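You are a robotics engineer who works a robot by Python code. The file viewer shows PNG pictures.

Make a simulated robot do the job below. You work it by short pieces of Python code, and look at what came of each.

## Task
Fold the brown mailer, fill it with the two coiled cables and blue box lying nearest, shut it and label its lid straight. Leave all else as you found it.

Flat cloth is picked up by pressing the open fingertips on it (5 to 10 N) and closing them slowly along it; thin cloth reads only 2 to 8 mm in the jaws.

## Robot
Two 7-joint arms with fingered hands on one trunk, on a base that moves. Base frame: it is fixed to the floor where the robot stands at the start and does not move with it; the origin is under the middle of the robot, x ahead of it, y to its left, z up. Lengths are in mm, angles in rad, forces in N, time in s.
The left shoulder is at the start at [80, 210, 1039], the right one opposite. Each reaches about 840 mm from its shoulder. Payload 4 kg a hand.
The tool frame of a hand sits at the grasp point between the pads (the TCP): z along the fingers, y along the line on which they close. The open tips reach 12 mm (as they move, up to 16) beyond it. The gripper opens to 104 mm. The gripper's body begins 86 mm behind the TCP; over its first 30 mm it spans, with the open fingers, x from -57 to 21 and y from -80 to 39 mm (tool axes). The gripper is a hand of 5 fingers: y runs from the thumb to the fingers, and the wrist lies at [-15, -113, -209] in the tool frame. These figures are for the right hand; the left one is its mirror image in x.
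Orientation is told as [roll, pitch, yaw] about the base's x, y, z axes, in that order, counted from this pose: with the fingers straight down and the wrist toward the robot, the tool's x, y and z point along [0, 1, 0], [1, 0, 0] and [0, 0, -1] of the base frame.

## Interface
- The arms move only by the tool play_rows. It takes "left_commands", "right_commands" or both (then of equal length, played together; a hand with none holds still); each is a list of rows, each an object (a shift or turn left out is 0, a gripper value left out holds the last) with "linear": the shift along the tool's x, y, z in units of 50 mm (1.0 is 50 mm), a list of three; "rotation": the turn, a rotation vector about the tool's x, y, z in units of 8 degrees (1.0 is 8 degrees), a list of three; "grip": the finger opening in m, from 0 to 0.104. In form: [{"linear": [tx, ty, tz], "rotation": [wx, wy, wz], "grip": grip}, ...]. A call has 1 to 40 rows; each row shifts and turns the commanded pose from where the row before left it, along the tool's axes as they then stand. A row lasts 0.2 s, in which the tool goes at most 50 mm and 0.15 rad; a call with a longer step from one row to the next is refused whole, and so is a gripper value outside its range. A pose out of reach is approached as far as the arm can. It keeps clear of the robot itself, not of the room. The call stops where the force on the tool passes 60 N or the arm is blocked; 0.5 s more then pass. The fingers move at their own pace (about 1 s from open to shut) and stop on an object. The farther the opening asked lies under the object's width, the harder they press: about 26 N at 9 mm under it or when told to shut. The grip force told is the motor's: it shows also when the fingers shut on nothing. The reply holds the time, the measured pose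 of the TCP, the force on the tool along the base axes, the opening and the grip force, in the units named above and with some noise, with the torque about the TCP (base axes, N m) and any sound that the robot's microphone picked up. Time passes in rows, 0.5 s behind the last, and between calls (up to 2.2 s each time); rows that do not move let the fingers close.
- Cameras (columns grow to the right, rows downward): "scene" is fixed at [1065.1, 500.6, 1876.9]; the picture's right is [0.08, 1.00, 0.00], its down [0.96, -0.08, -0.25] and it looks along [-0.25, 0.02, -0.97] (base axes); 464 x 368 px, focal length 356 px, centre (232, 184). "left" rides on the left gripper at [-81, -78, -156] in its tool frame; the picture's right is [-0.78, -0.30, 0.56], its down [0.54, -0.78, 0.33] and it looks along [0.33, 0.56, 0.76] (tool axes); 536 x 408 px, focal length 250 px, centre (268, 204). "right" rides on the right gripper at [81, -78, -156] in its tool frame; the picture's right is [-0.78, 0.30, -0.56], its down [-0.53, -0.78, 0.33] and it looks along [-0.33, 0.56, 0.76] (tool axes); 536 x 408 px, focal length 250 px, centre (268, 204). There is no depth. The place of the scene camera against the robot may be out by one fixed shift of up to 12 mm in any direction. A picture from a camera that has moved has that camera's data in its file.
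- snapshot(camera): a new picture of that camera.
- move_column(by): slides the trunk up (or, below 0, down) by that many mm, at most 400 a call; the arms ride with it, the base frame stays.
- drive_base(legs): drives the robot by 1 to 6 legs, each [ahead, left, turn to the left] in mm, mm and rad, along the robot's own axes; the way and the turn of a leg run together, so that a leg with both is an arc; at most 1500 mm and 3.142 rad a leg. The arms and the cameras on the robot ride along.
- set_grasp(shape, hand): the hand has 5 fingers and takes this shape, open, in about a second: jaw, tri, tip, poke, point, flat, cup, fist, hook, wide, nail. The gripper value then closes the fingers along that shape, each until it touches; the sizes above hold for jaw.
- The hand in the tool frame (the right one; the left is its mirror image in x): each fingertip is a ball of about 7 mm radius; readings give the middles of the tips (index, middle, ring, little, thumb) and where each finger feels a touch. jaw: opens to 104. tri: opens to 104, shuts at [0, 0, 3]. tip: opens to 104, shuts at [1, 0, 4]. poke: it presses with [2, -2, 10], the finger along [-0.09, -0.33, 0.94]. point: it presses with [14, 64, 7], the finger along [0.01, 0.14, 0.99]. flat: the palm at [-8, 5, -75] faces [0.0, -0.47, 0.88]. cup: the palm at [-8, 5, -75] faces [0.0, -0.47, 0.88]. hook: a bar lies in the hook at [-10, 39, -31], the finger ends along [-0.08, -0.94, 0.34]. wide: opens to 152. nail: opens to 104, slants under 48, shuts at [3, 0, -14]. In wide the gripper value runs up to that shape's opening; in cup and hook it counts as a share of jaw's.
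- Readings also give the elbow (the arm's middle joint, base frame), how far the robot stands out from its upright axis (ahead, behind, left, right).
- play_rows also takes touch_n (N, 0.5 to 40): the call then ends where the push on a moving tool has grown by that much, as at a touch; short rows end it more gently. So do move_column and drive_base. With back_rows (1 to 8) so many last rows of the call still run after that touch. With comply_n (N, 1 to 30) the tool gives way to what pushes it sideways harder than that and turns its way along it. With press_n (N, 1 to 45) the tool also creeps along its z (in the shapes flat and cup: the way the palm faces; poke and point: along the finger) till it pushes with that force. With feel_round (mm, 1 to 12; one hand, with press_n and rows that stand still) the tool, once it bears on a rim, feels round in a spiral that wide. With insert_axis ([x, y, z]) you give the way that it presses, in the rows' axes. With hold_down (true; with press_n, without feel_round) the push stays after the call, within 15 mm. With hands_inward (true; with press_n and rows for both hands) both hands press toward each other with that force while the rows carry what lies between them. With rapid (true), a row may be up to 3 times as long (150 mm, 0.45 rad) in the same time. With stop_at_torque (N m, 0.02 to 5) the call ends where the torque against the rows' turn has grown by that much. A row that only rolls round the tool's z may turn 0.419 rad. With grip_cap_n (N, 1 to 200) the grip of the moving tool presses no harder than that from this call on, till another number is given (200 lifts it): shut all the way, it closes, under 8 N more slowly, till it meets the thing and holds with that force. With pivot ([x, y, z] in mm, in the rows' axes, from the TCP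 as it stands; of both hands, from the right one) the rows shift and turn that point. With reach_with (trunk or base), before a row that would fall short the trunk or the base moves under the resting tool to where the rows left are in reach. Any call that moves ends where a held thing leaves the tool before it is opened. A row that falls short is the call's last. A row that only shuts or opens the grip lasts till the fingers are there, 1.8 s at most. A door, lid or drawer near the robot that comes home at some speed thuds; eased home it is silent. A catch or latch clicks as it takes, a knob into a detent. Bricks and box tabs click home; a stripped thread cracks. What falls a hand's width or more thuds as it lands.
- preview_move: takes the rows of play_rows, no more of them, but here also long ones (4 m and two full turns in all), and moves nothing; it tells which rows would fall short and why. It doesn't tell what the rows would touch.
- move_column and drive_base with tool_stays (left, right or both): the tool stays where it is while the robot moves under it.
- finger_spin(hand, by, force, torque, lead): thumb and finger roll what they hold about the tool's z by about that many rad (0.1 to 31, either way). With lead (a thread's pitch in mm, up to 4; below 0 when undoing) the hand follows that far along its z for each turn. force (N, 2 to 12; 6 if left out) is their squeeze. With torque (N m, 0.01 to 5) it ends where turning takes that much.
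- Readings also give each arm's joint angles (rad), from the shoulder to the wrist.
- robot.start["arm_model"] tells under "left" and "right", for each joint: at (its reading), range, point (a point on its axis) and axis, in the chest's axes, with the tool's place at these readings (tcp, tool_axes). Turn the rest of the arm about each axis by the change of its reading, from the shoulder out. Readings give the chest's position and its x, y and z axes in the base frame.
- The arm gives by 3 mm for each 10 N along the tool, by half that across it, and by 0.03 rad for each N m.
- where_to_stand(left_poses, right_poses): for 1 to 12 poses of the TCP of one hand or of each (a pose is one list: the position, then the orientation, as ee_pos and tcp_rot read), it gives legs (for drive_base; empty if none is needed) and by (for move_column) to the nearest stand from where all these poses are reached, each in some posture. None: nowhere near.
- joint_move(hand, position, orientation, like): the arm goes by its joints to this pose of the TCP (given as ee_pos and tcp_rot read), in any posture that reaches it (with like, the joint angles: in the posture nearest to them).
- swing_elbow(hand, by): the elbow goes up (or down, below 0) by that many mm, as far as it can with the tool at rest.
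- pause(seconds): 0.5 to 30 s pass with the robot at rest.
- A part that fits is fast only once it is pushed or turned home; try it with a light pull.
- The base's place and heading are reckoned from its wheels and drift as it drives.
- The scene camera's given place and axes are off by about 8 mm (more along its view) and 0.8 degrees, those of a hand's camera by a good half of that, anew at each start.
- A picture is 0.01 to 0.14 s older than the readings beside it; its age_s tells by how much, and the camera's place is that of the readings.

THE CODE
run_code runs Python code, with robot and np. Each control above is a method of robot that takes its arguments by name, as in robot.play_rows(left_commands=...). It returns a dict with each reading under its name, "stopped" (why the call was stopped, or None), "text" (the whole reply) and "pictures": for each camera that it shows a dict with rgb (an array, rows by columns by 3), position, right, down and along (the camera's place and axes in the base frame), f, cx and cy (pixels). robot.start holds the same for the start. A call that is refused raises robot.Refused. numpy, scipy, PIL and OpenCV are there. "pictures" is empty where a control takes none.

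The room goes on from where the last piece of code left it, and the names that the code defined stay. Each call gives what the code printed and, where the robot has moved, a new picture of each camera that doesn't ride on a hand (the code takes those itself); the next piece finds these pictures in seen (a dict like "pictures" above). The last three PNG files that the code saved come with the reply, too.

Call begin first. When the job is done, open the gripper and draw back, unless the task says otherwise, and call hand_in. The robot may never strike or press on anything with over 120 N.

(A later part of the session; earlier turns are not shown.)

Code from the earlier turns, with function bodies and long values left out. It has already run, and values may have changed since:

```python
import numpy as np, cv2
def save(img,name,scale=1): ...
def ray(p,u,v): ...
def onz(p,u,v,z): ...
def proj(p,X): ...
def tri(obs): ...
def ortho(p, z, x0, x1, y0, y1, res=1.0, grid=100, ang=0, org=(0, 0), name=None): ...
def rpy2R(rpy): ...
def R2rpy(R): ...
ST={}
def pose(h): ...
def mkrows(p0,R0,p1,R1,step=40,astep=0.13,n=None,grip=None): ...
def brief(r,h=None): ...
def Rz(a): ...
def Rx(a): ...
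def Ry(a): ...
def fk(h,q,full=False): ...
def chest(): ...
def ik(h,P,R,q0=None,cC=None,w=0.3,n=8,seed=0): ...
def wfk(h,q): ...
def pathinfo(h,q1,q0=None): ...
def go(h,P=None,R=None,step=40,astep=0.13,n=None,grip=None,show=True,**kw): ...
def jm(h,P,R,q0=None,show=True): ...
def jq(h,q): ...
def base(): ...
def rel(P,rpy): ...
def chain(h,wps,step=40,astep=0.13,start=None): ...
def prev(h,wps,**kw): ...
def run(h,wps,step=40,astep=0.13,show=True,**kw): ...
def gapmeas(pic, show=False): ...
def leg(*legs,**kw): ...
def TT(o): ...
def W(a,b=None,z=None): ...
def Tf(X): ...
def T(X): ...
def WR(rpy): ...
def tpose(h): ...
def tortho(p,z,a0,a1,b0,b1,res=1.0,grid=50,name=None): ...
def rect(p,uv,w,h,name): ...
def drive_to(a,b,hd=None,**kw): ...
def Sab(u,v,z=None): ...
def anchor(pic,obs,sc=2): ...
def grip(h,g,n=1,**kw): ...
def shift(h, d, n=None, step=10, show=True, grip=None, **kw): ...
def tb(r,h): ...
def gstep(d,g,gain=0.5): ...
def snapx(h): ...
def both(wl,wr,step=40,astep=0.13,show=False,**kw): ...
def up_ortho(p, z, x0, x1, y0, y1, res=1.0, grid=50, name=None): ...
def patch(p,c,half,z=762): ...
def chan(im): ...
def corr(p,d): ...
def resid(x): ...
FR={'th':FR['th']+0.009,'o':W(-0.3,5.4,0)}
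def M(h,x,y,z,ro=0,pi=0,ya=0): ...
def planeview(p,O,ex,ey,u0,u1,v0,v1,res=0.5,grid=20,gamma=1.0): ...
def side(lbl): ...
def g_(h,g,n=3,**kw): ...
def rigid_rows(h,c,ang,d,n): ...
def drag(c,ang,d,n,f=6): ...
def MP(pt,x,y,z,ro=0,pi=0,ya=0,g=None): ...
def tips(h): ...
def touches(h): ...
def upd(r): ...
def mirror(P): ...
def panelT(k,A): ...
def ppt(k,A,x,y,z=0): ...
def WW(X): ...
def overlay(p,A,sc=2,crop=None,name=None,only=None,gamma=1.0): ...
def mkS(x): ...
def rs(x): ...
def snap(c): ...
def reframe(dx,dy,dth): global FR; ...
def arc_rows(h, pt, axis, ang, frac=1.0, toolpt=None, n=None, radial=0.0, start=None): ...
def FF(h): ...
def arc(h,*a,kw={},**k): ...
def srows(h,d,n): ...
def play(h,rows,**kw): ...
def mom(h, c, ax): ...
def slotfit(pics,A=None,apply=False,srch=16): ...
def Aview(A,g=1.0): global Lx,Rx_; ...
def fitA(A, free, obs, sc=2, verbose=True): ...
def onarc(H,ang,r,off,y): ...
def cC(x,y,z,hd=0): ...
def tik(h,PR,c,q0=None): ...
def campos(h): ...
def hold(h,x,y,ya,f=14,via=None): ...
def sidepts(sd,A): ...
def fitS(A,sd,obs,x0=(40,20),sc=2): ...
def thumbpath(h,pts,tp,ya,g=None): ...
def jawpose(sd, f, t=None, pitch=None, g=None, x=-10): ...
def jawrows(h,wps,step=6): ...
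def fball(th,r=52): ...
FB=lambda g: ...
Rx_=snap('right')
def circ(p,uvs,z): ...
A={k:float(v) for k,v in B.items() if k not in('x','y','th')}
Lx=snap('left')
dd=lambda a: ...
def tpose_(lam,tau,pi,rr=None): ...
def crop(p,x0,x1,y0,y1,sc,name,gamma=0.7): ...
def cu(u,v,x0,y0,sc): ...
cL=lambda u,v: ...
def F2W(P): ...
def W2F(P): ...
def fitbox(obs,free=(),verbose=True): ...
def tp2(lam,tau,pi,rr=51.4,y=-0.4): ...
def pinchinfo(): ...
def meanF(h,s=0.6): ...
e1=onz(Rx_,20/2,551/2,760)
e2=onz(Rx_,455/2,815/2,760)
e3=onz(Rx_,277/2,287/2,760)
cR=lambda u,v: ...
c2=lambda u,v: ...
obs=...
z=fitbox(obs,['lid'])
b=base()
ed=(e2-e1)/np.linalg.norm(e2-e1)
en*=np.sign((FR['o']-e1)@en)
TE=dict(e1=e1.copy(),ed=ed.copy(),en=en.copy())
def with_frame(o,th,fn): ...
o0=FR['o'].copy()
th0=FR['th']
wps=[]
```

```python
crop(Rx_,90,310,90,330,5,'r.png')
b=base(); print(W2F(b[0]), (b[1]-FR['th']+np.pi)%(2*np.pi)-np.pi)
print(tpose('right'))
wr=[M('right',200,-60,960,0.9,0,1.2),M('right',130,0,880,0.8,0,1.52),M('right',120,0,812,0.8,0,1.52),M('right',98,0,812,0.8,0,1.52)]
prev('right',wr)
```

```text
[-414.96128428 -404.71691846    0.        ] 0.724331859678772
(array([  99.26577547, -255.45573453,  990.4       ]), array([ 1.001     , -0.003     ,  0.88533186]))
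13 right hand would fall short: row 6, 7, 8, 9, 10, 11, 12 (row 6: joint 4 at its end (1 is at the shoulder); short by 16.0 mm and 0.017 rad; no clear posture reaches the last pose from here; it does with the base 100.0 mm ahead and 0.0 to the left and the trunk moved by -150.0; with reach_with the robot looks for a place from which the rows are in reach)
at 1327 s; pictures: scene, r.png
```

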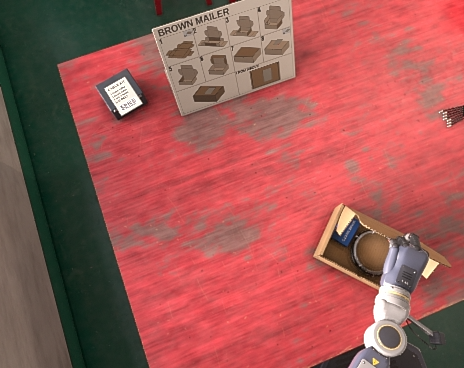

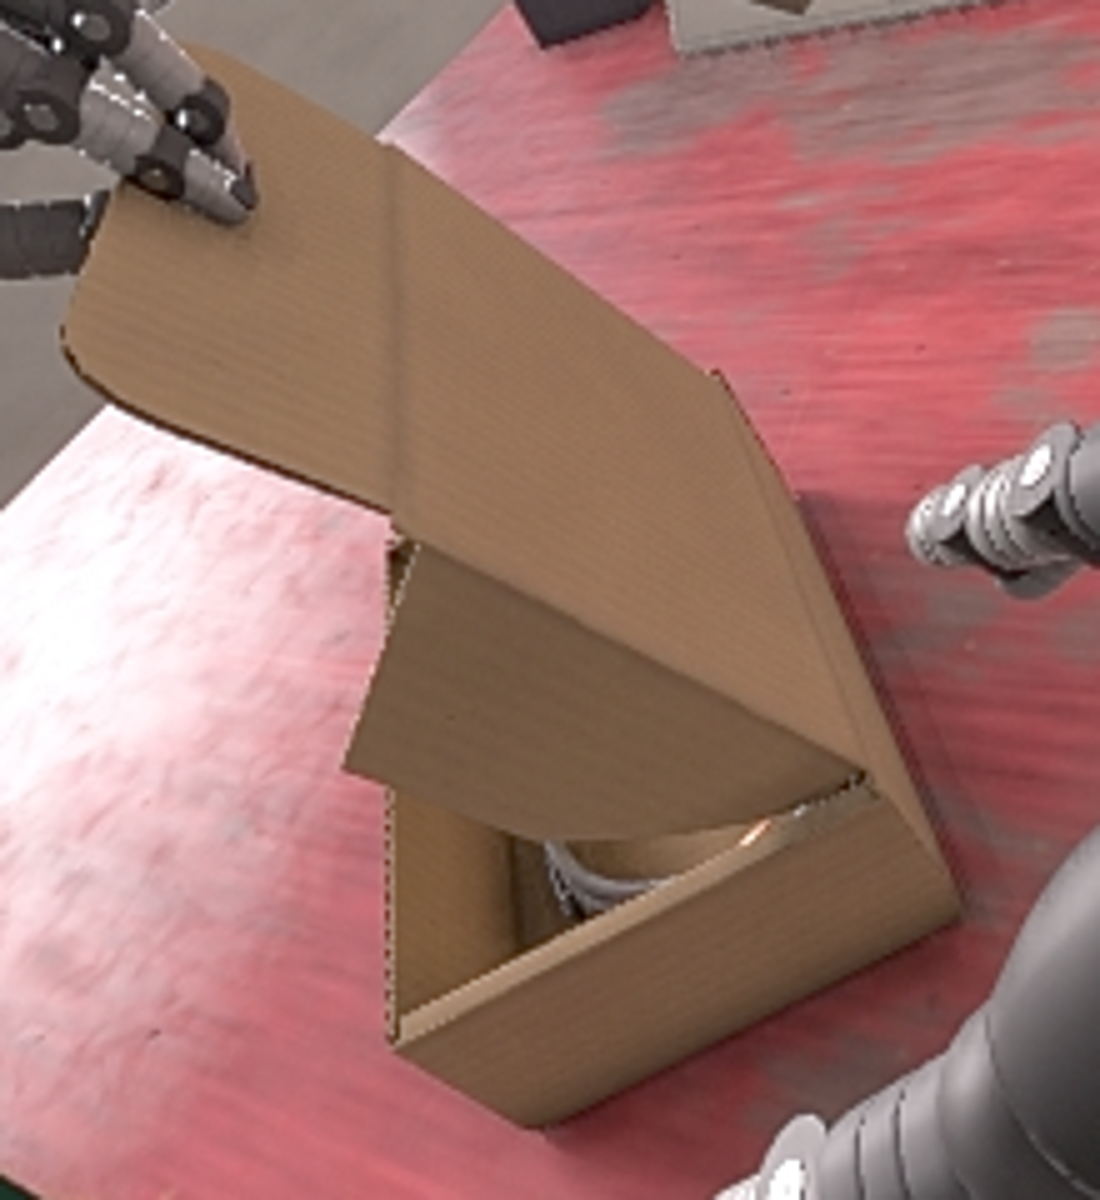

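```python
cR=lambda u,v:cu(u,v,90,90,5)
obs=[(Rx_,(-87,-129,841),cR(392,1047)),(Rx_,(-86,-130,761),cR(535,1131)),(Rx_,(86,-130,761),cR(964,916)),(Rx_,(86,-129,841),cR(878,795)),(Rx_,(86,129,841),cR(720,371)),
(Rx_,('lid',(326,-118)),cR(392,525)),(Rx_,('lid',(326,118)),cR(390,142)),(Lx,('lid',(326,118)),c2(424,640)),(Lx,('lid',(326,-118)),c2(889,402)),(Lx,('lid',(163,119)),c2(596,722))]
z=fitbox(obs,['lid'])
reframe(z[0],z[1],z[2]); A['lid']=z[3]
pinchinfo()
def wrist(h,wp):
    p,R=wp; return p+R@np.array([15 if h=='left' else -15,-113,-209])
def shoulder(h,da=0,dl=0,cz=1226,dh=0):
    b=base(); c,s=np.cos(b[1]),np.sin(b[1]); o=b[0]+np.array([c*da-s*dl,s*da+c*dl,0]); c,s=np.cos(b[1]+dh),np.sin(b[1]+dh)
    y=210 if h=='left' else -210
    return o+np.array([c*80-s*y,s*80+c*y,cz-99])
Ls=[tp2(20,12,-0.7),tp2(10,65,-1.1),tp2(6,100,-1.42),M('left',-60,0,900,0,-0.44,0),M('left',-70,0,830,0,-0.7,0)]
Rs=[M('right',120,0,860,0.7,0,1.52),M('right',98,0,812,0.7,0,1.52),M('right',98,-15,812,0.55,0,1.52)]
for da,dl,cz in [(0,0,1226),(60,0,1138),(60,30,1138),(60,60,1138),(60,60,1180)]:
    print(da,dl,cz,[int(np.linalg.norm(wrist('left',w)-shoulder('left',da,dl,cz))) for w in Ls],[int(np.linalg.norm(wrist('right',w)-shoulder('right',da,dl,cz))) for w in Rs])
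```

```text
[-2.463  0.133 -0.028 22.291] [-2.4  0.7 -1.7  1.3 -0.1 -0.5  0.5 -0.6 -1.6 -0.6  2.7  0.7  0.6  0.9
 -0.3  1.  -1.   0.8  2.3 -2. ]
[   3.2   -2.  1037.4] r 51.68898435381808 perp 3.542357657804313
(array([   4.56778875,   -1.42602837, 1041.9       ]), array([ 0.011     , -0.705     ,  0.03516571]))
0 0 1226 [349, 358, 417, 335, 363] [616, 611, 580]
60 0 1138 [303, 280, 324, 264, 266] [546, 534, 505]
60 30 1138 [306, 283, 328, 265, 264] [548, 536, 506]
60 60 1138 [313, 289, 335, 270, 266] [552, 539, 509]
60 60 1180 [303, 296, 353, 273, 288] [556, 546, 515]
at 1327 s; pictures: none, as the robot has not moved
```

```python
r=robot.move_column(by=-88,tool_stays='both'); upd(r); print(r['stopped'],r['text'][:200])
r=robot.drive_base(legs=[[55,15,0]],tool_stays='both'); upd(r); print(r['stopped'])
print(r['text'][-420:])
pinchinfo()
b=base(); print('base to edge',(b[0]-TE['e1'])@TE['en'])
wr=[M('right',200,-120,960,0.9,0,1.2),M('right',140,-10,890,0.75,0,1.52),M('right',122,-5,812,0.75,0,1.52),M('right',96,-5,812,0.75,0,1.52)]
prev('right',wr)
Aview(A,0.7)
```

```text
None clock: 1330.8
left_ee_pos: [926.3, 989.6, 1040.8]
left_tcp_rot: [0.004, -0.709, 2.826]
left_force: [-0.4, -1.0, 0.2]
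left_ft_torque: [-0.01, -0.04, 0.03]
left_grip_width: 0.1
left_grip_force: 19.6
lef
None
55.5], [-36.2, -7.9, -61.8], [1.0, -59.6, 2.5]]
right_joint angles: [1.361, 0.73, -0.86, 1.759, 1.679, -1.564, 0.309]
right_elbow: [1145.2, 1534.3, 910.3]
trunk travel left (down, up): [-516.0, 324.0]
robot x, y, heading: [1401.1, 1209.3, -2.732]
stands out: [548.0, 270.0, 513.0, 498.0]
chest position: [1399.3, 1206.7, 1141.2]
chest axes: [[-0.9172, -0.3984, -0.002], [0.3984, -0.9172, 0.0004], [-0.002, -0.0004, 1.0]]
[   5.    -4.  1035.9] r 49.423126528296464 perp 4.233190719260648
(array([   6.02595178,   -2.81302534, 1040.6       ]), array([ 0.004     , -0.709     ,  0.03316571]))
base to edge -283.74784451520236
13 every row is in reach
at 1334 s; pictures: scene, l.png, r.png
```

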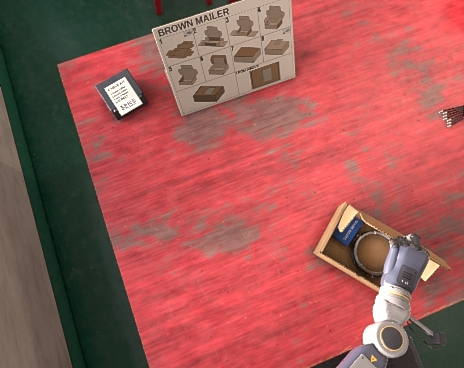

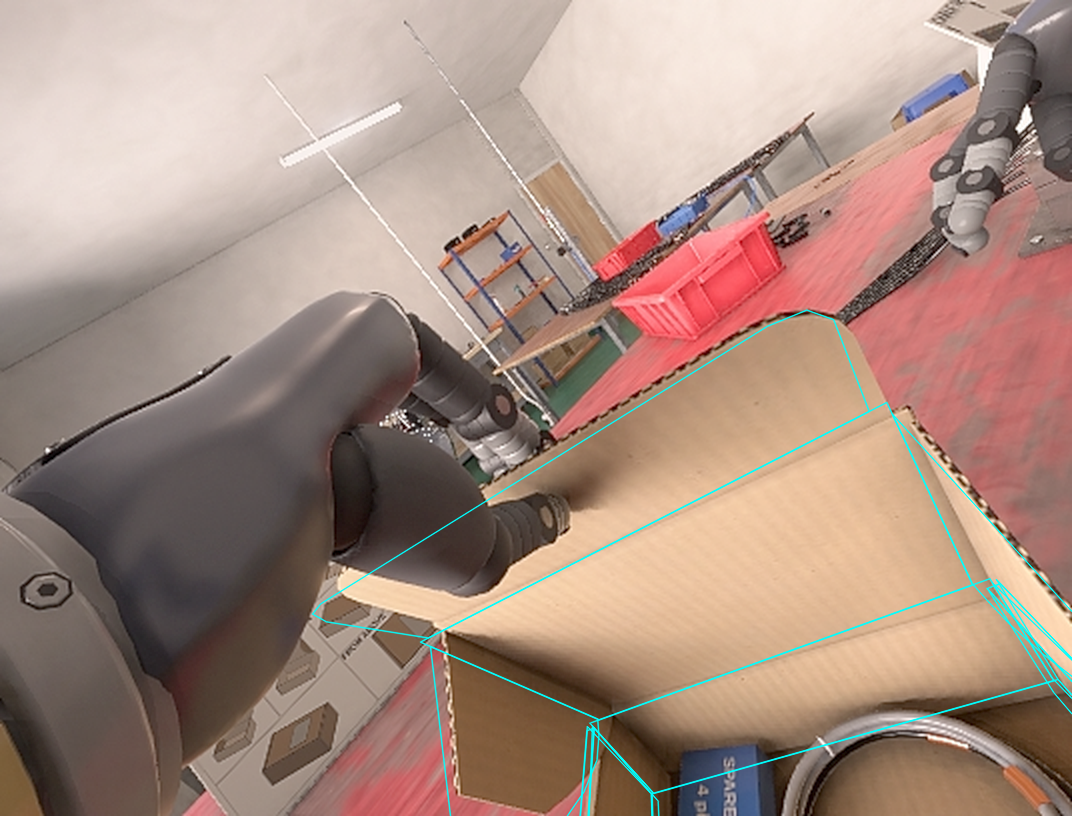

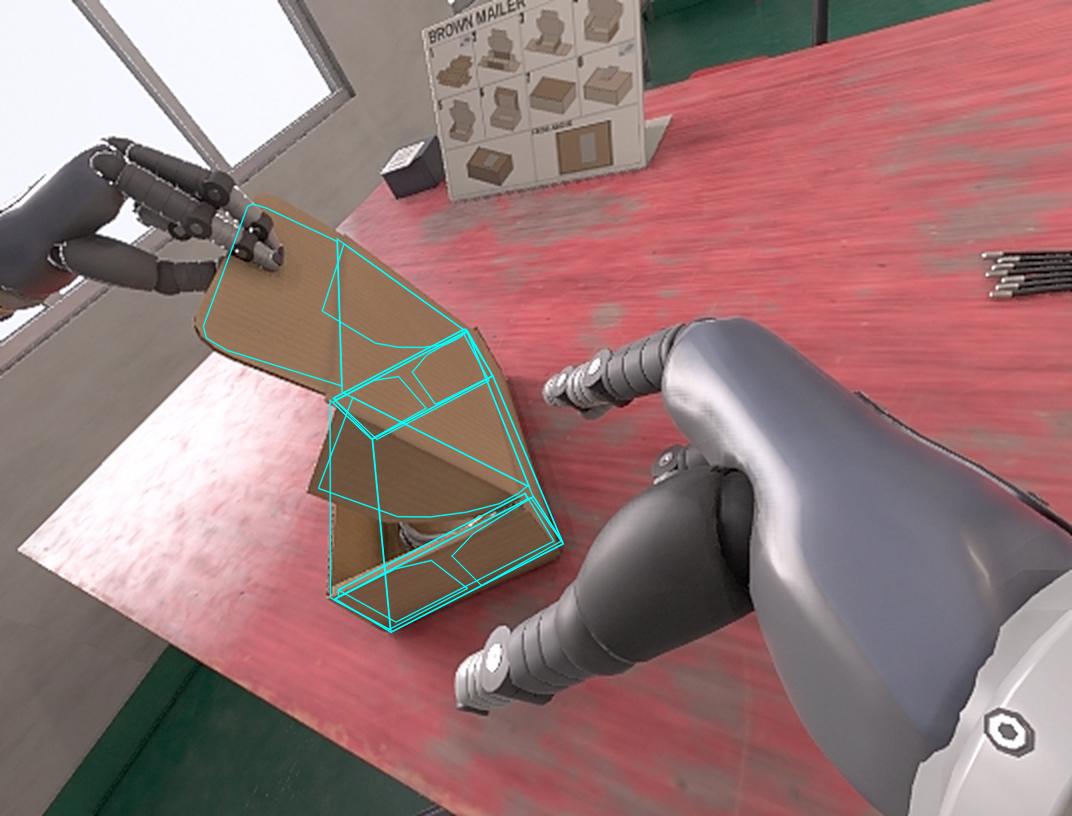

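```python
r=run('right',wr[:3],step=30,touch_n=8)
print(tips('right').round(1))
Aview(A,0.7)
```

```text
right pos [819.8, 1028.6, 812.4] rot [0.753, 0.001, -1.971] F [0.0, -0.6, 0.2] w 97.6 gf 0.0
left_touch [[-7.7, -2.0, 3.6], [6.3, -0.9, 2.5], None, None, [-0.8, -4.8, 2.7]]
   q [0.262, 1.103, -0.871, 0.429, 1.733, -1.358, -0.634] elbow [  73.  -356.2  994.9]
[[114.2  50.5 815.1]
 [126.5  54.8 803.2]
 [175.2 -12.7 835.8]
 [187.6 -15.2 832.7]
 [113.8 -63.  811.3]]
at 1352 s; pictures: scene, l.png, r.png
```

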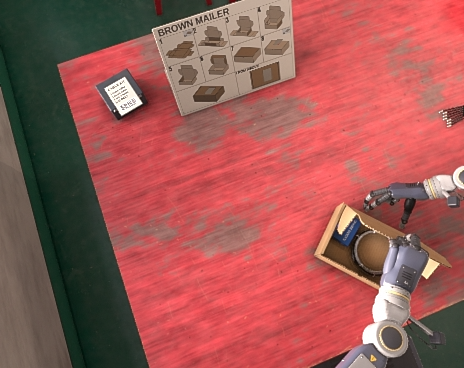

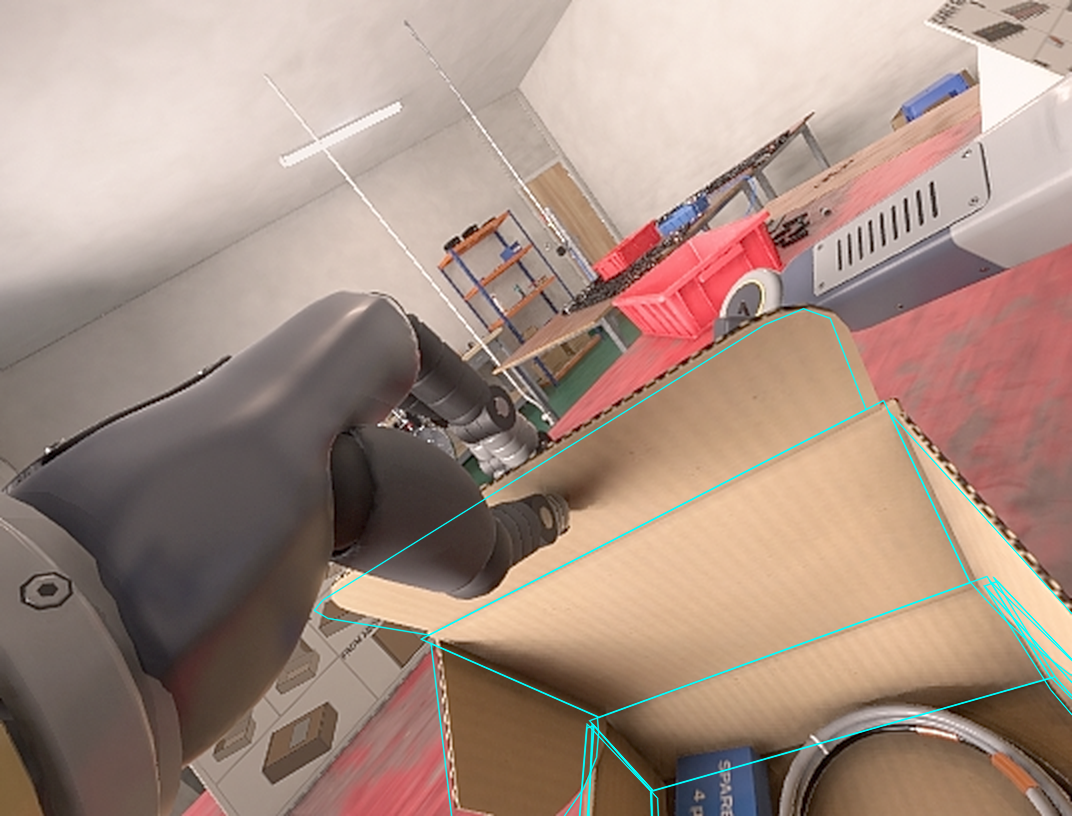

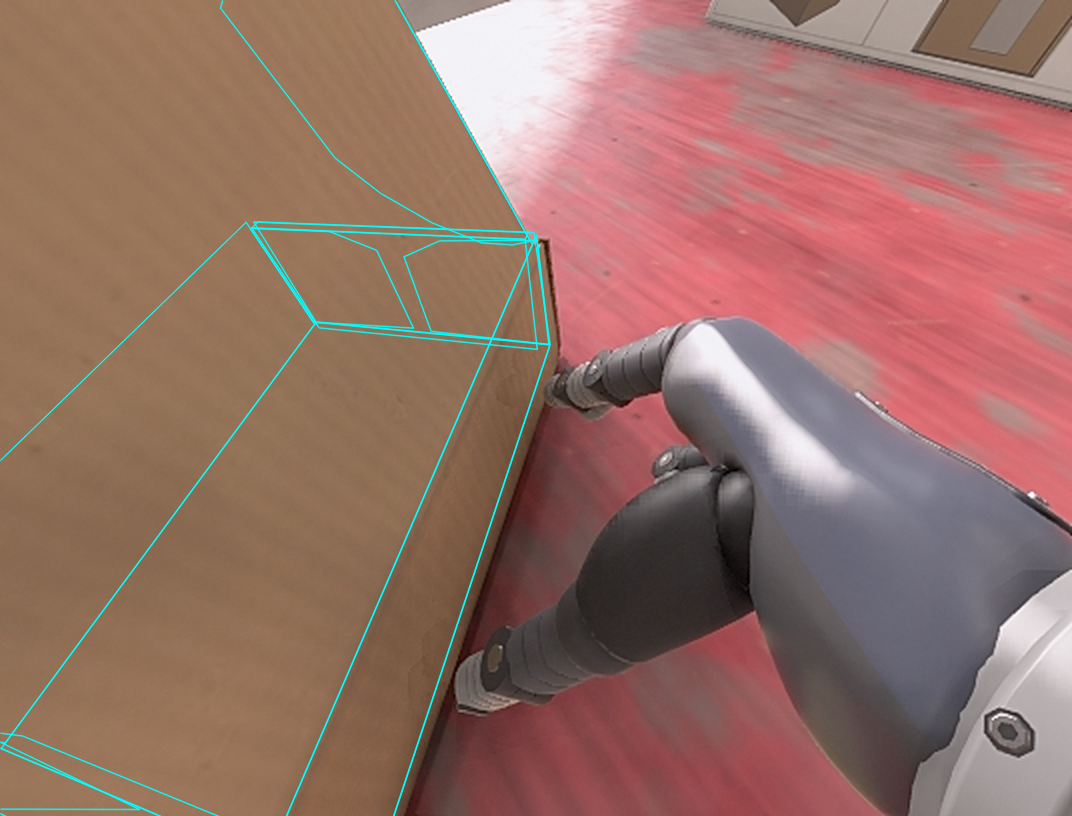

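```python
r=shift('right',[-19,0,0],step=3,touch_n=6)
print(tips('right').round(1)); print(meanF('right'),meanF('left'))
pinchinfo()
wps=[tp2(18,25,-0.85,rr=51,y=-2),tp2(15,40,-0.98,rr=51,y=-2),tp2(12,55,-1.1,rr=51,y=-2)]
prev('left',wps+[tp2(8,80,-1.3,rr=51),tp2(4,100,-1.45,rr=51)])
r=run('left',wps,step=3,astep=0.04,touch_n=20)
print(meanF('right'),meanF('left'))
A['lid']=13.3;A['tuck']=55
Aview(A,0.7)
```

```text
right T [102.3  -4.  812.3] [0.753 0.002 1.515] F [ 1.4 -0.4 -1.2] w 97.6 gf 0.0 touch [[12.0, 55.2, 8.1], None, None, None, None]
[[ 96.6  51.  815. ]
 [109.4  54.4 803. ]
 [158.  -13.1 835.7]
 [170.4 -15.6 832.7]
 [ 96.5 -63.4 811.3]]
[ 0.66  0.04 -0.16] [-0.29  0.24 -0.1 ]
[   3.9   -4.  1036.2] r 50.24398376431499 perp 3.44728678020536
(array([   4.52354059,   -2.18631917, 1041.6       ]), array([ 0.003     , -0.711     ,  0.02916571]))
9 every row is in reach
left pos [931.5, 986.2, 1029.2] rot [-0.001, -1.107, 2.797] F [5.6, -0.7, 11.8] w 0.1 gf 20.1
left_touch [[-10.2, -1.5, 2.9], [9.5, 0.7, 2.8], None, None, [-1.4, -3.8, 2.7]]
right_touch [[11.9, 63.6, 7.3], None, None, None, [4.6, -60.5, 7.0]]
   q [1.045, 0.86, -1.625, 1.963, -0.419, -0.113, 1.281] elbow [-524.8   56.3  947.3]
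[ 5.85  1.38 -0.43] [-5.42 -2.14 11.42]
at 1362 s; pictures: scene, l.png, r.png
```

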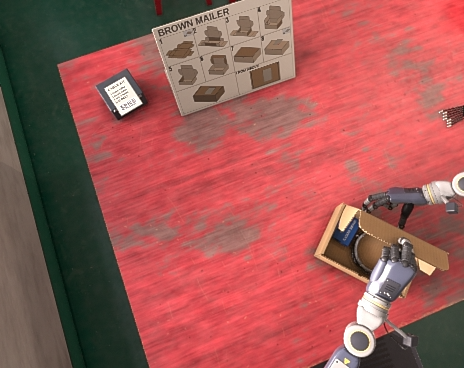

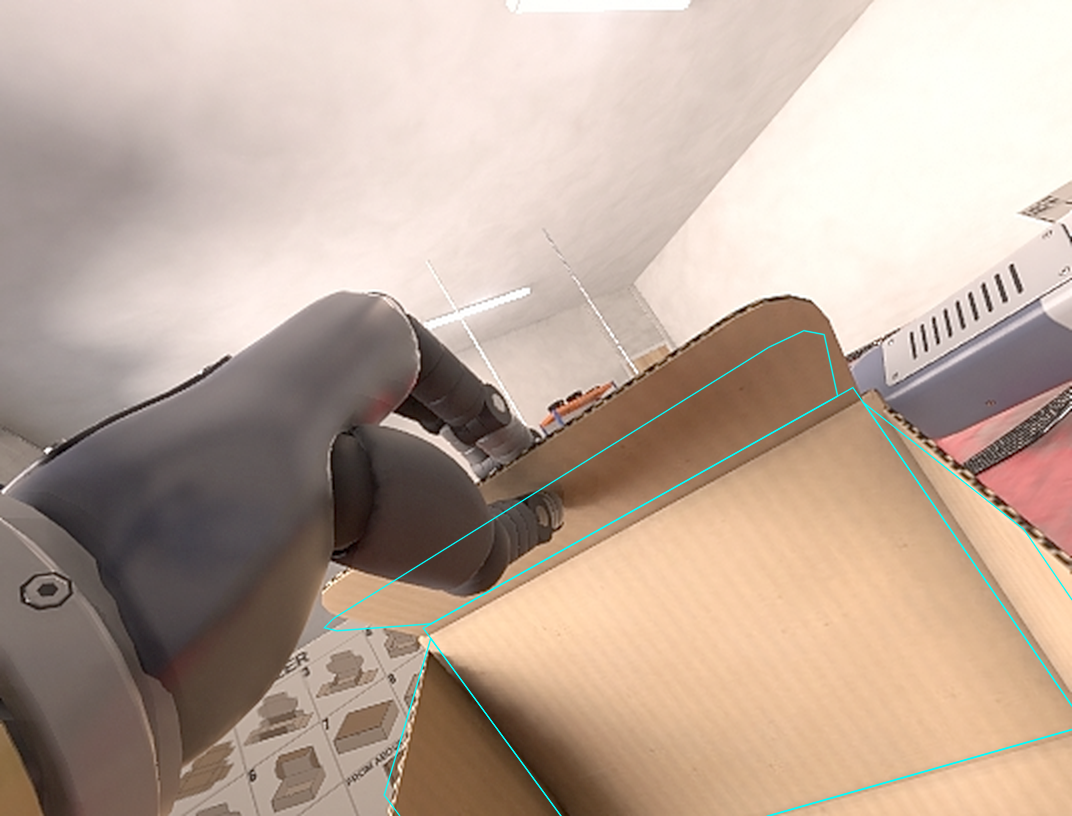

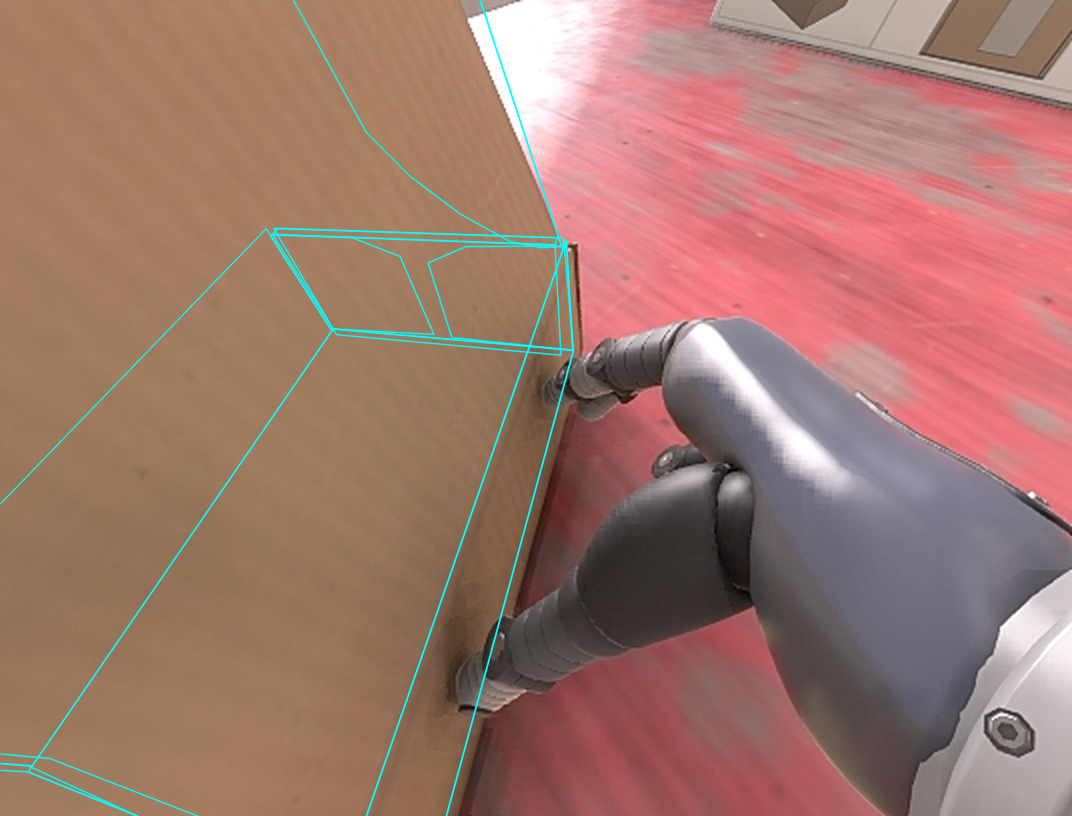

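```python
def tuckfit():
    tp=tips('left'); mid=((tp[0]+tp[1])/2+tp[4])/2
    return mid
print(tuckfit().round(1))
wps=[tp2(10,68,-1.2,rr=51,y=-2),tp2(8,80,-1.3,rr=51,y=-2)]
r=run('left',wps,step=3,astep=0.04,touch_n=12)
print(meanF('right'),meanF('left'),tuckfit().round(1))
A['lid']=9.3;A['tuck']=78
Aview(A,0.7)
```

```text
[   3.4   -1.4 1025.5]
left pos [920.3, 992.8, 1006.7] rot [-0.006, -1.302, 2.8] F [3.5, 0.4, 8.9] w 0.1 gf 20.0
left_touch [[-4.9, -0.6, 5.0], [6.1, -0.1, 7.9], None, None, [0.8, -5.3, 1.0]]
right_touch [[13.7, 60.2, 6.0], None, None, None, [4.5, -60.3, 7.0]]
   q [1.061, 0.412, -1.477, 1.784, -0.562, 0.278, 1.061] elbow [-502.5  -48.9  863. ]
[ 3.15 -0.65 -0.1 ] [-3.23 -1.47  9.01] [  14.8   -2.9 1002.4]
at 1368 s; pictures: scene, l.png, r.png
```

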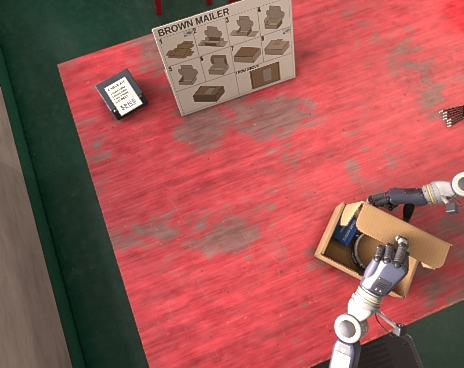

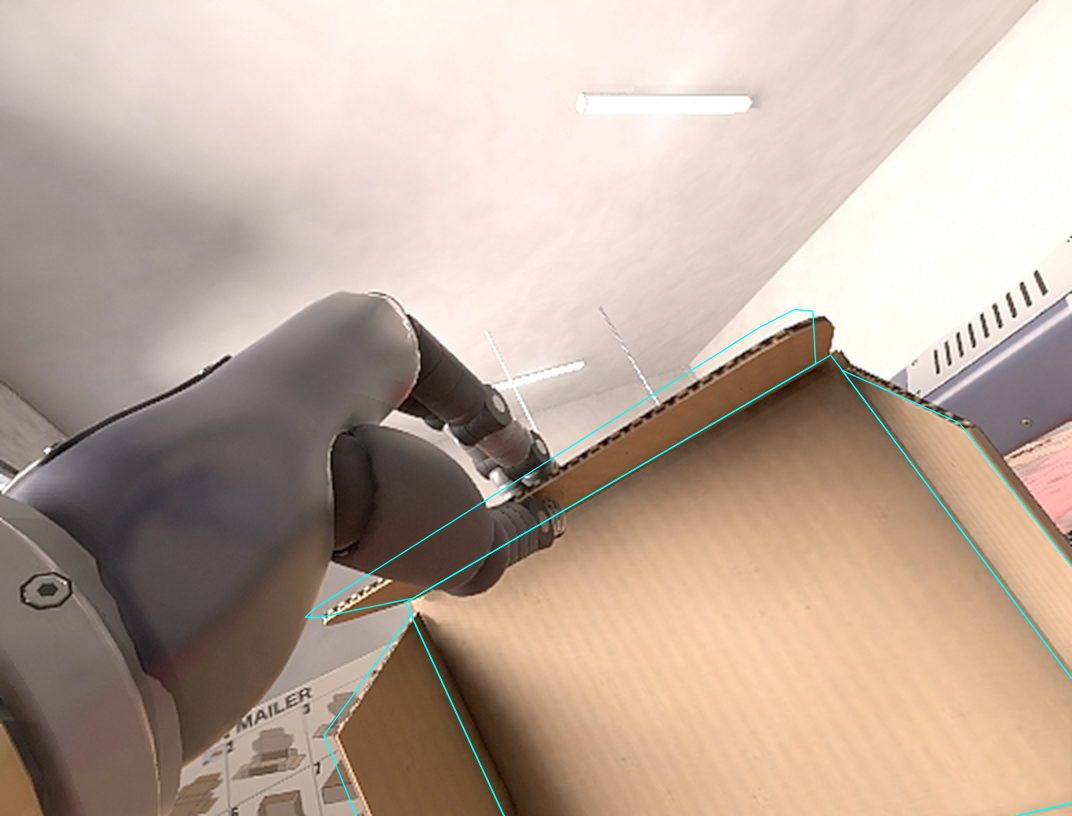

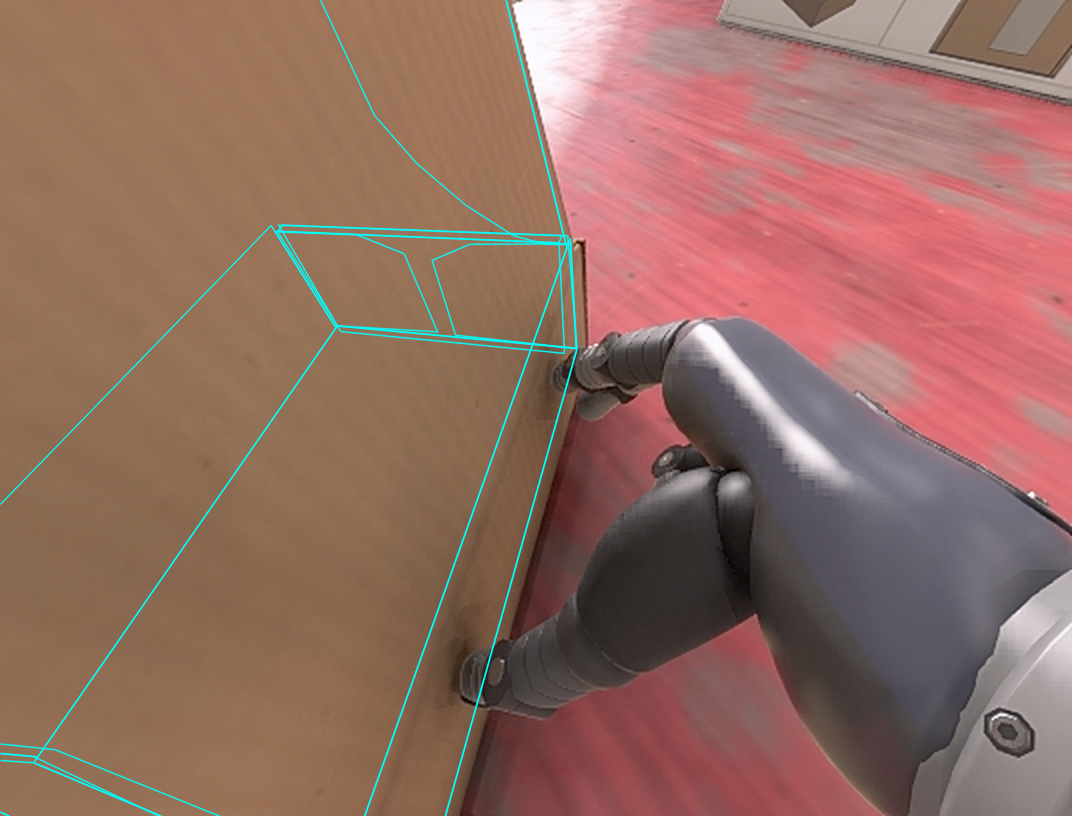

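```python
def elb(h):
    e=np.array(ST[h+'_elbow']); return round((e-TE['e1'])@TE['en']),round(e[2])
print(elb('left'),elb('right'))
wps=[tp2(5,90,-1.42,rr=51,y=-2),tp2(3,100,-1.55,rr=51,y=-2)]
prev('left',wps)
r=run('left',wps,step=3,astep=0.04,touch_n=12)
print(meanF('right'),meanF('left'),tuckfit().round(1),elb('left'))
A['lid']=4.3;A['tuck']=100
Aview(A,0.7)
```

```text
(-132, 863) (9, 982)
3 every row is in reach
left pos [908.8, 994.4, 995.5] rot [0.004, -1.55, 2.794] F [4.2, 1.4, 8.3] w 0.1 gf 19.9
left_touch [[-5.1, -1.2, 4.6], [5.0, -0.2, 7.5], None, None, [1.2, -4.5, 0.9]]
right_touch [[13.0, 57.3, 9.8], None, None, None, None]
   q [0.721, 0.236, -1.082, 1.525, -0.316, 0.665, 0.663] elbow [-465.7  -98.9  848.1]
[3.29 0.03 0.32] [-2.78 -3.11  8.55] [ 2.750e+01 -9.000e-01  9.901e+02] (-147, 848)
at 1373 s; pictures: scene, l.png, r.png
```

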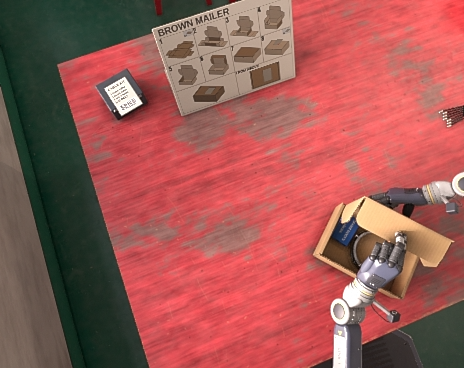

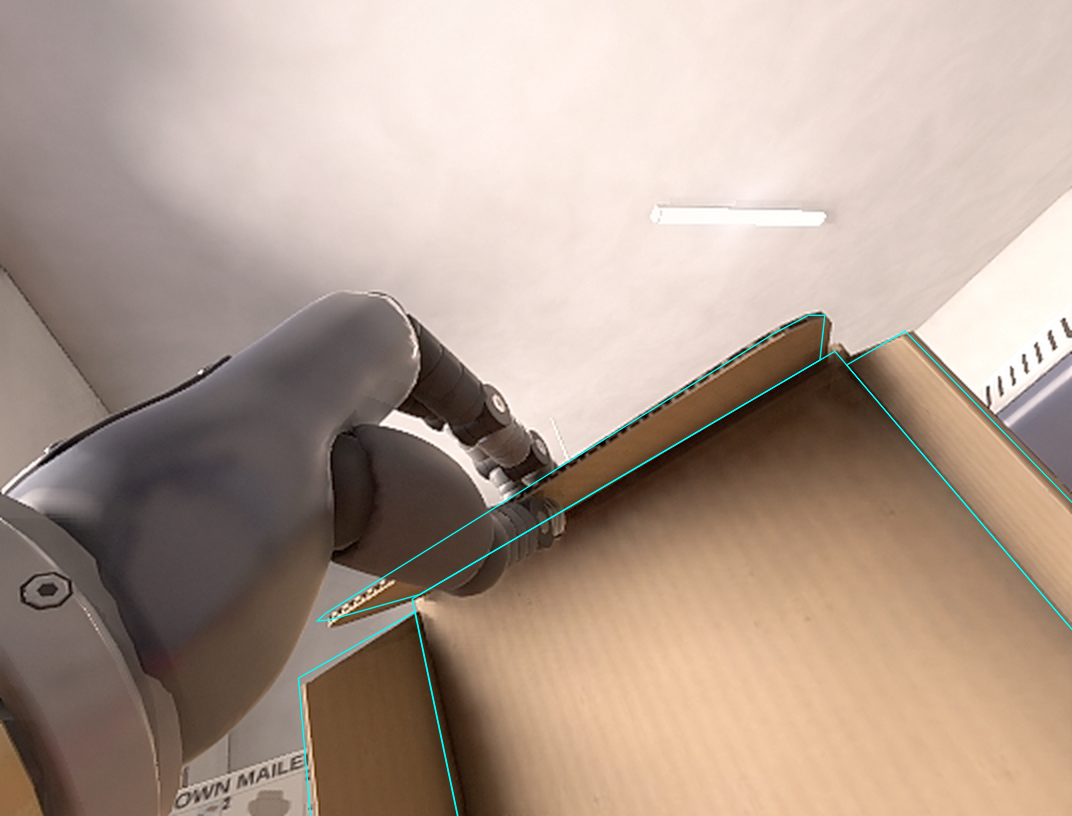

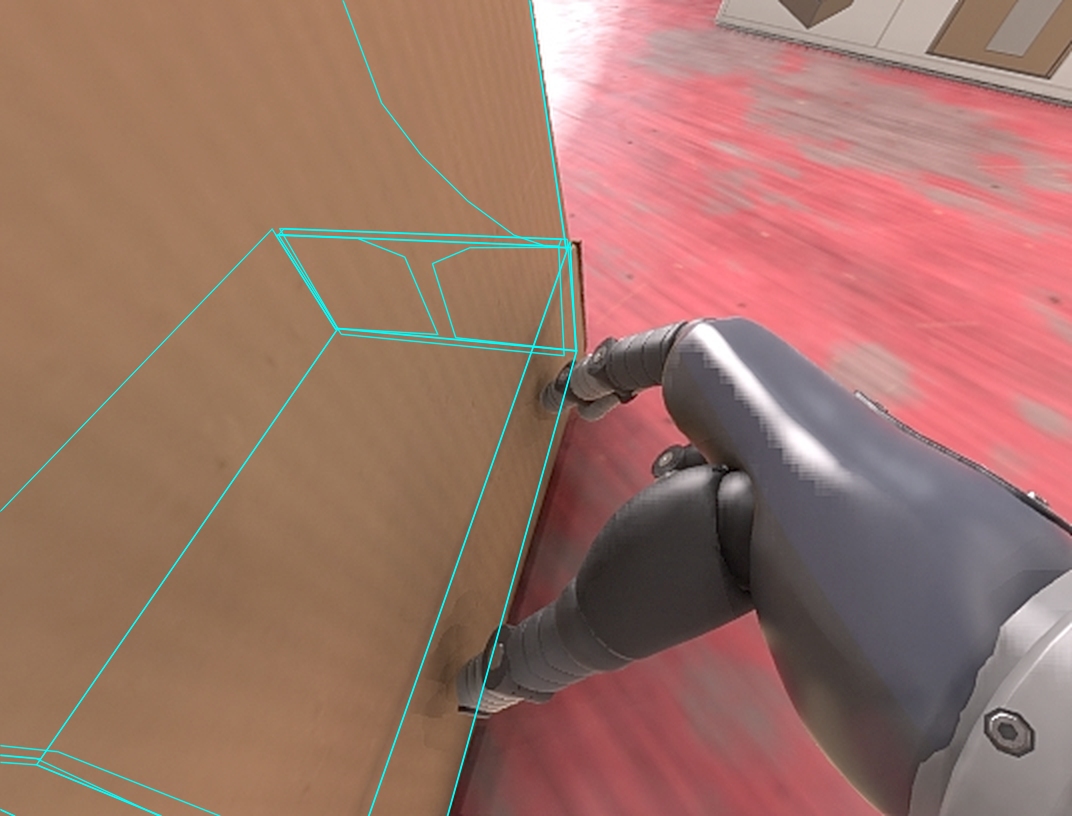

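```python
for lam,tau,pi in [(5,85,-1.42),(7,72,-1.3),(8,62,-1.2)]:
    r=run('left',[tp2(lam,tau,pi,rr=51,y=-2)],step=4,astep=0.05,show=False)
    f=meanF('left'); print(lam,tau,f,tuckfit().round(1))
    if f[2]<1.0: break
A['lid']=lam+1.3;A['tuck']=tau
Aview(A,0.7)
```

```text
5 85 [-1.12 -1.64  3.66] [2.3300e+01 6.0000e-01 1.0009e+03]
7 72 [-0.81  1.59  2.07] [  16.2    1.2 1010.7]
8 62 [-0.38  0.96  0.7 ] [  16.4   -1.9 1017.2]
at 1379 s; pictures: scene, l.png, r.png
```

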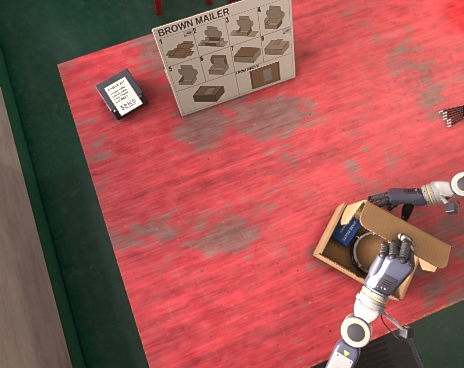

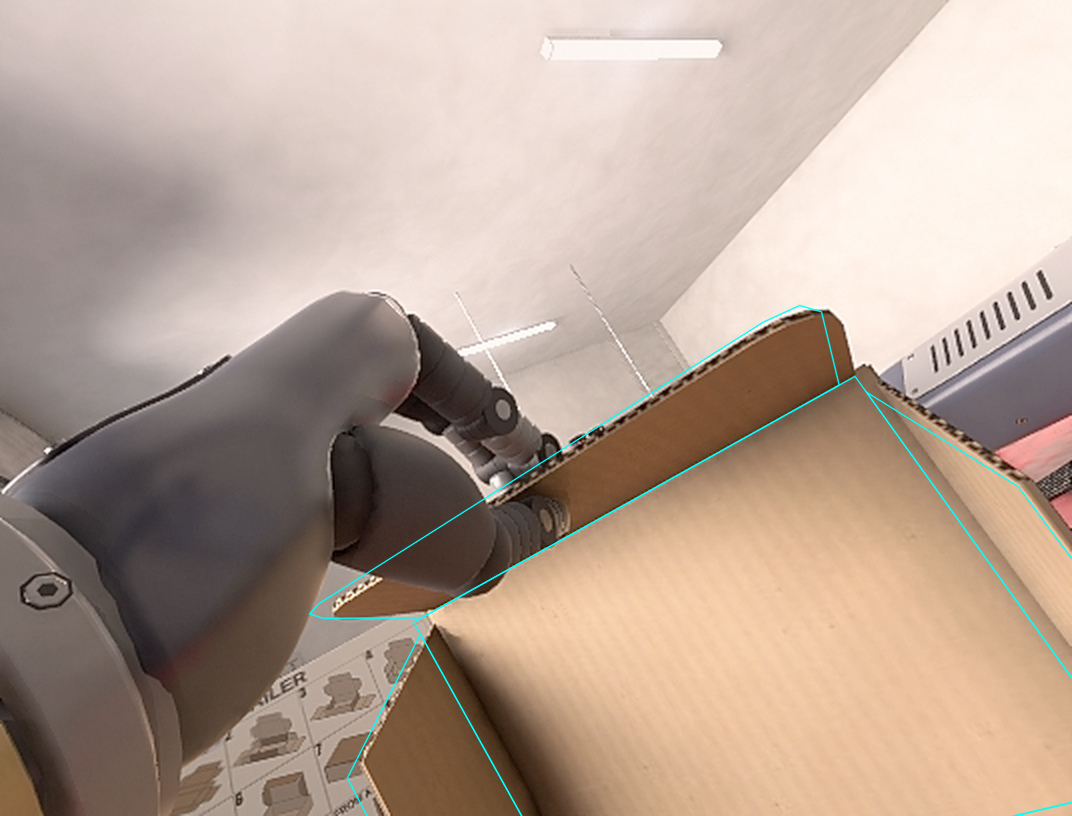

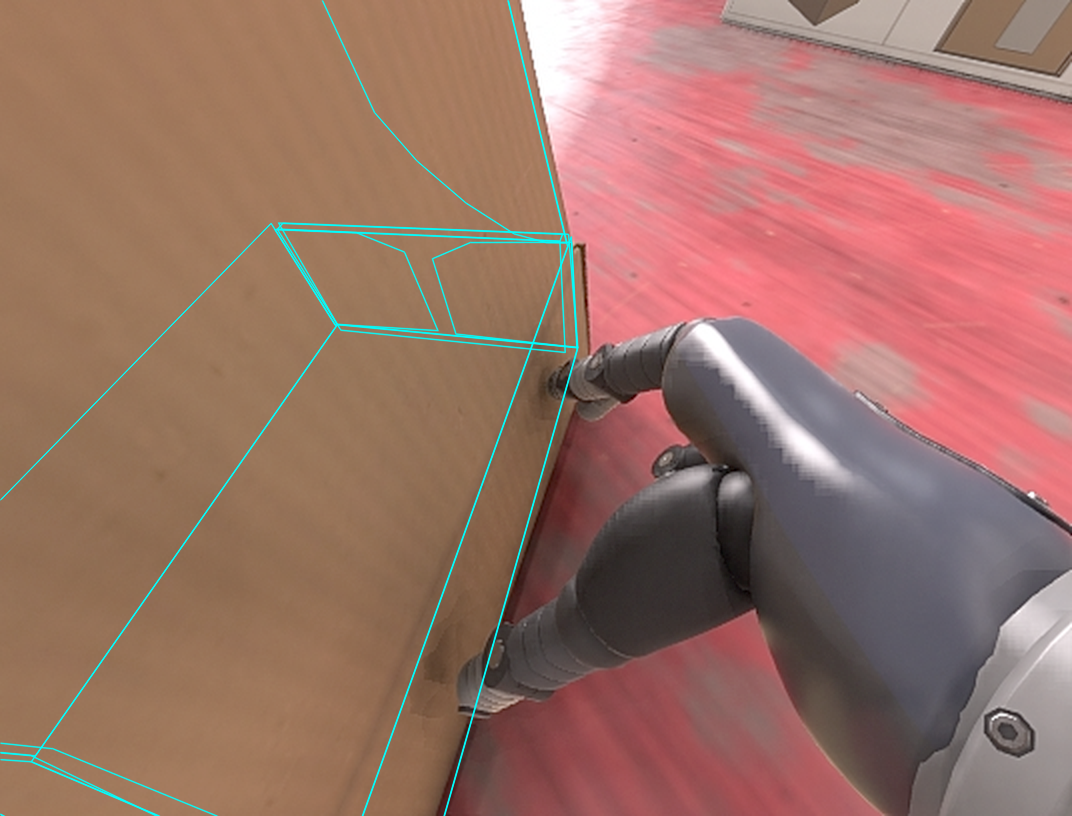

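```python
g_('left',0.05,n=4)
p,R=pose('left')
r=run('left',[(p-R[:,2]*60,R)],step=12,show=False)
r=run('left',[M('left',-110,20,1060,0,-0.6,0)],step=25)
print(elb('left'))
A['lid']=9.3;A['tuck']=62
Aview(A,0.7)
```

```text
left pos [1027.3, 928.0, 1061.3] rot [-0.002, -0.6, 2.802] F [0.2, 0.0, -0.6] w 49.5 gf 0.0
   q [1.325, 1.621, -1.452, 2.21, 1.347, -0.414, 0.354] elbow [-619.5   90.  1153.1]
(-109, 1153)
at 1386 s; pictures: scene, l.png, r.png
```

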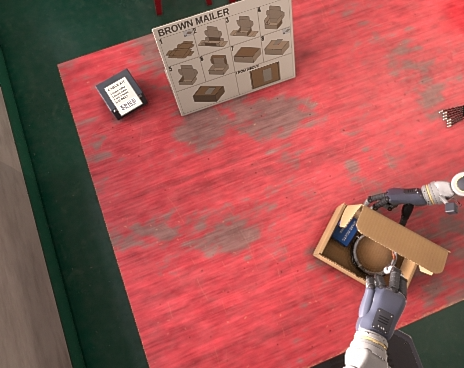

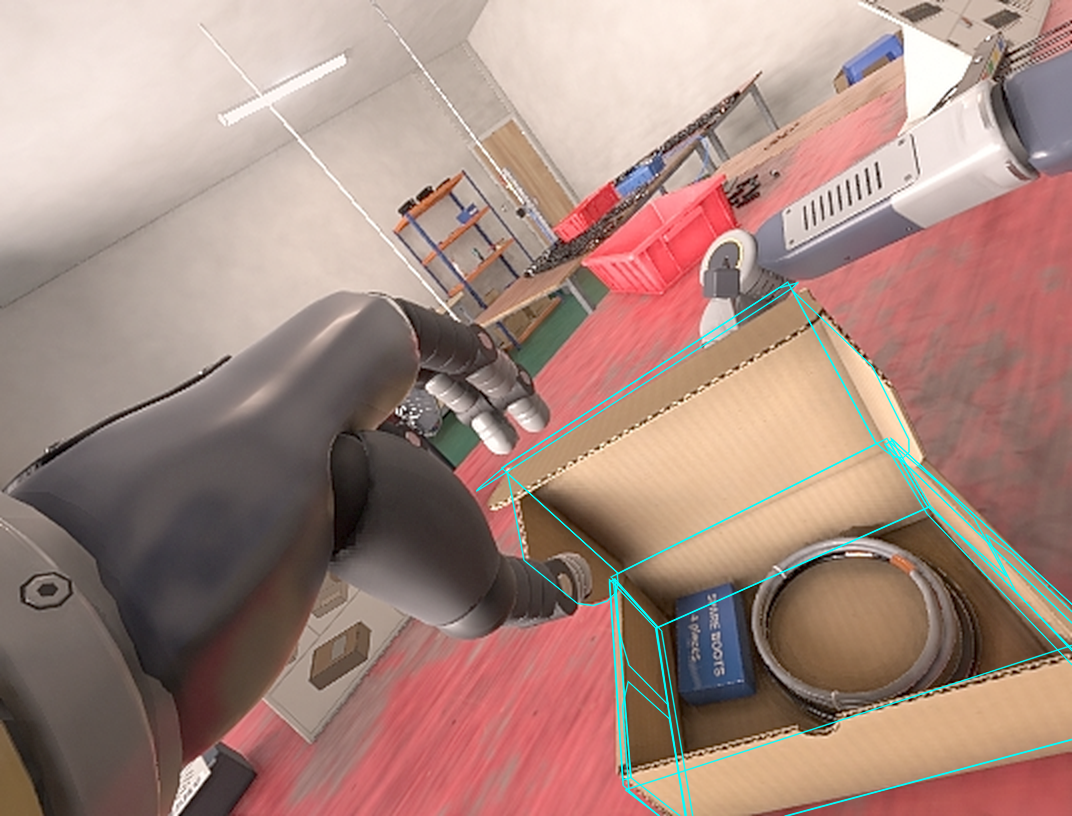

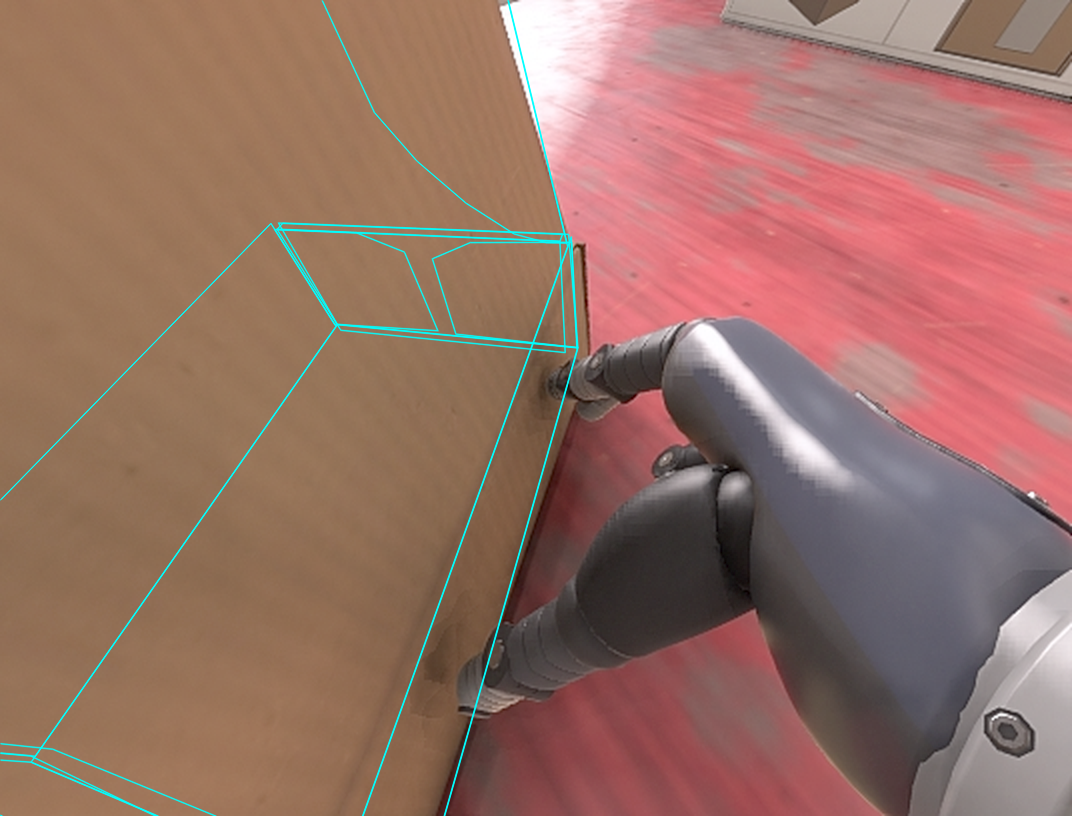

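```python
crop(Lx,230,536,120,408,4,'l.png',gamma=1.0)
```

```text
at 1386 s; pictures: l.png
```

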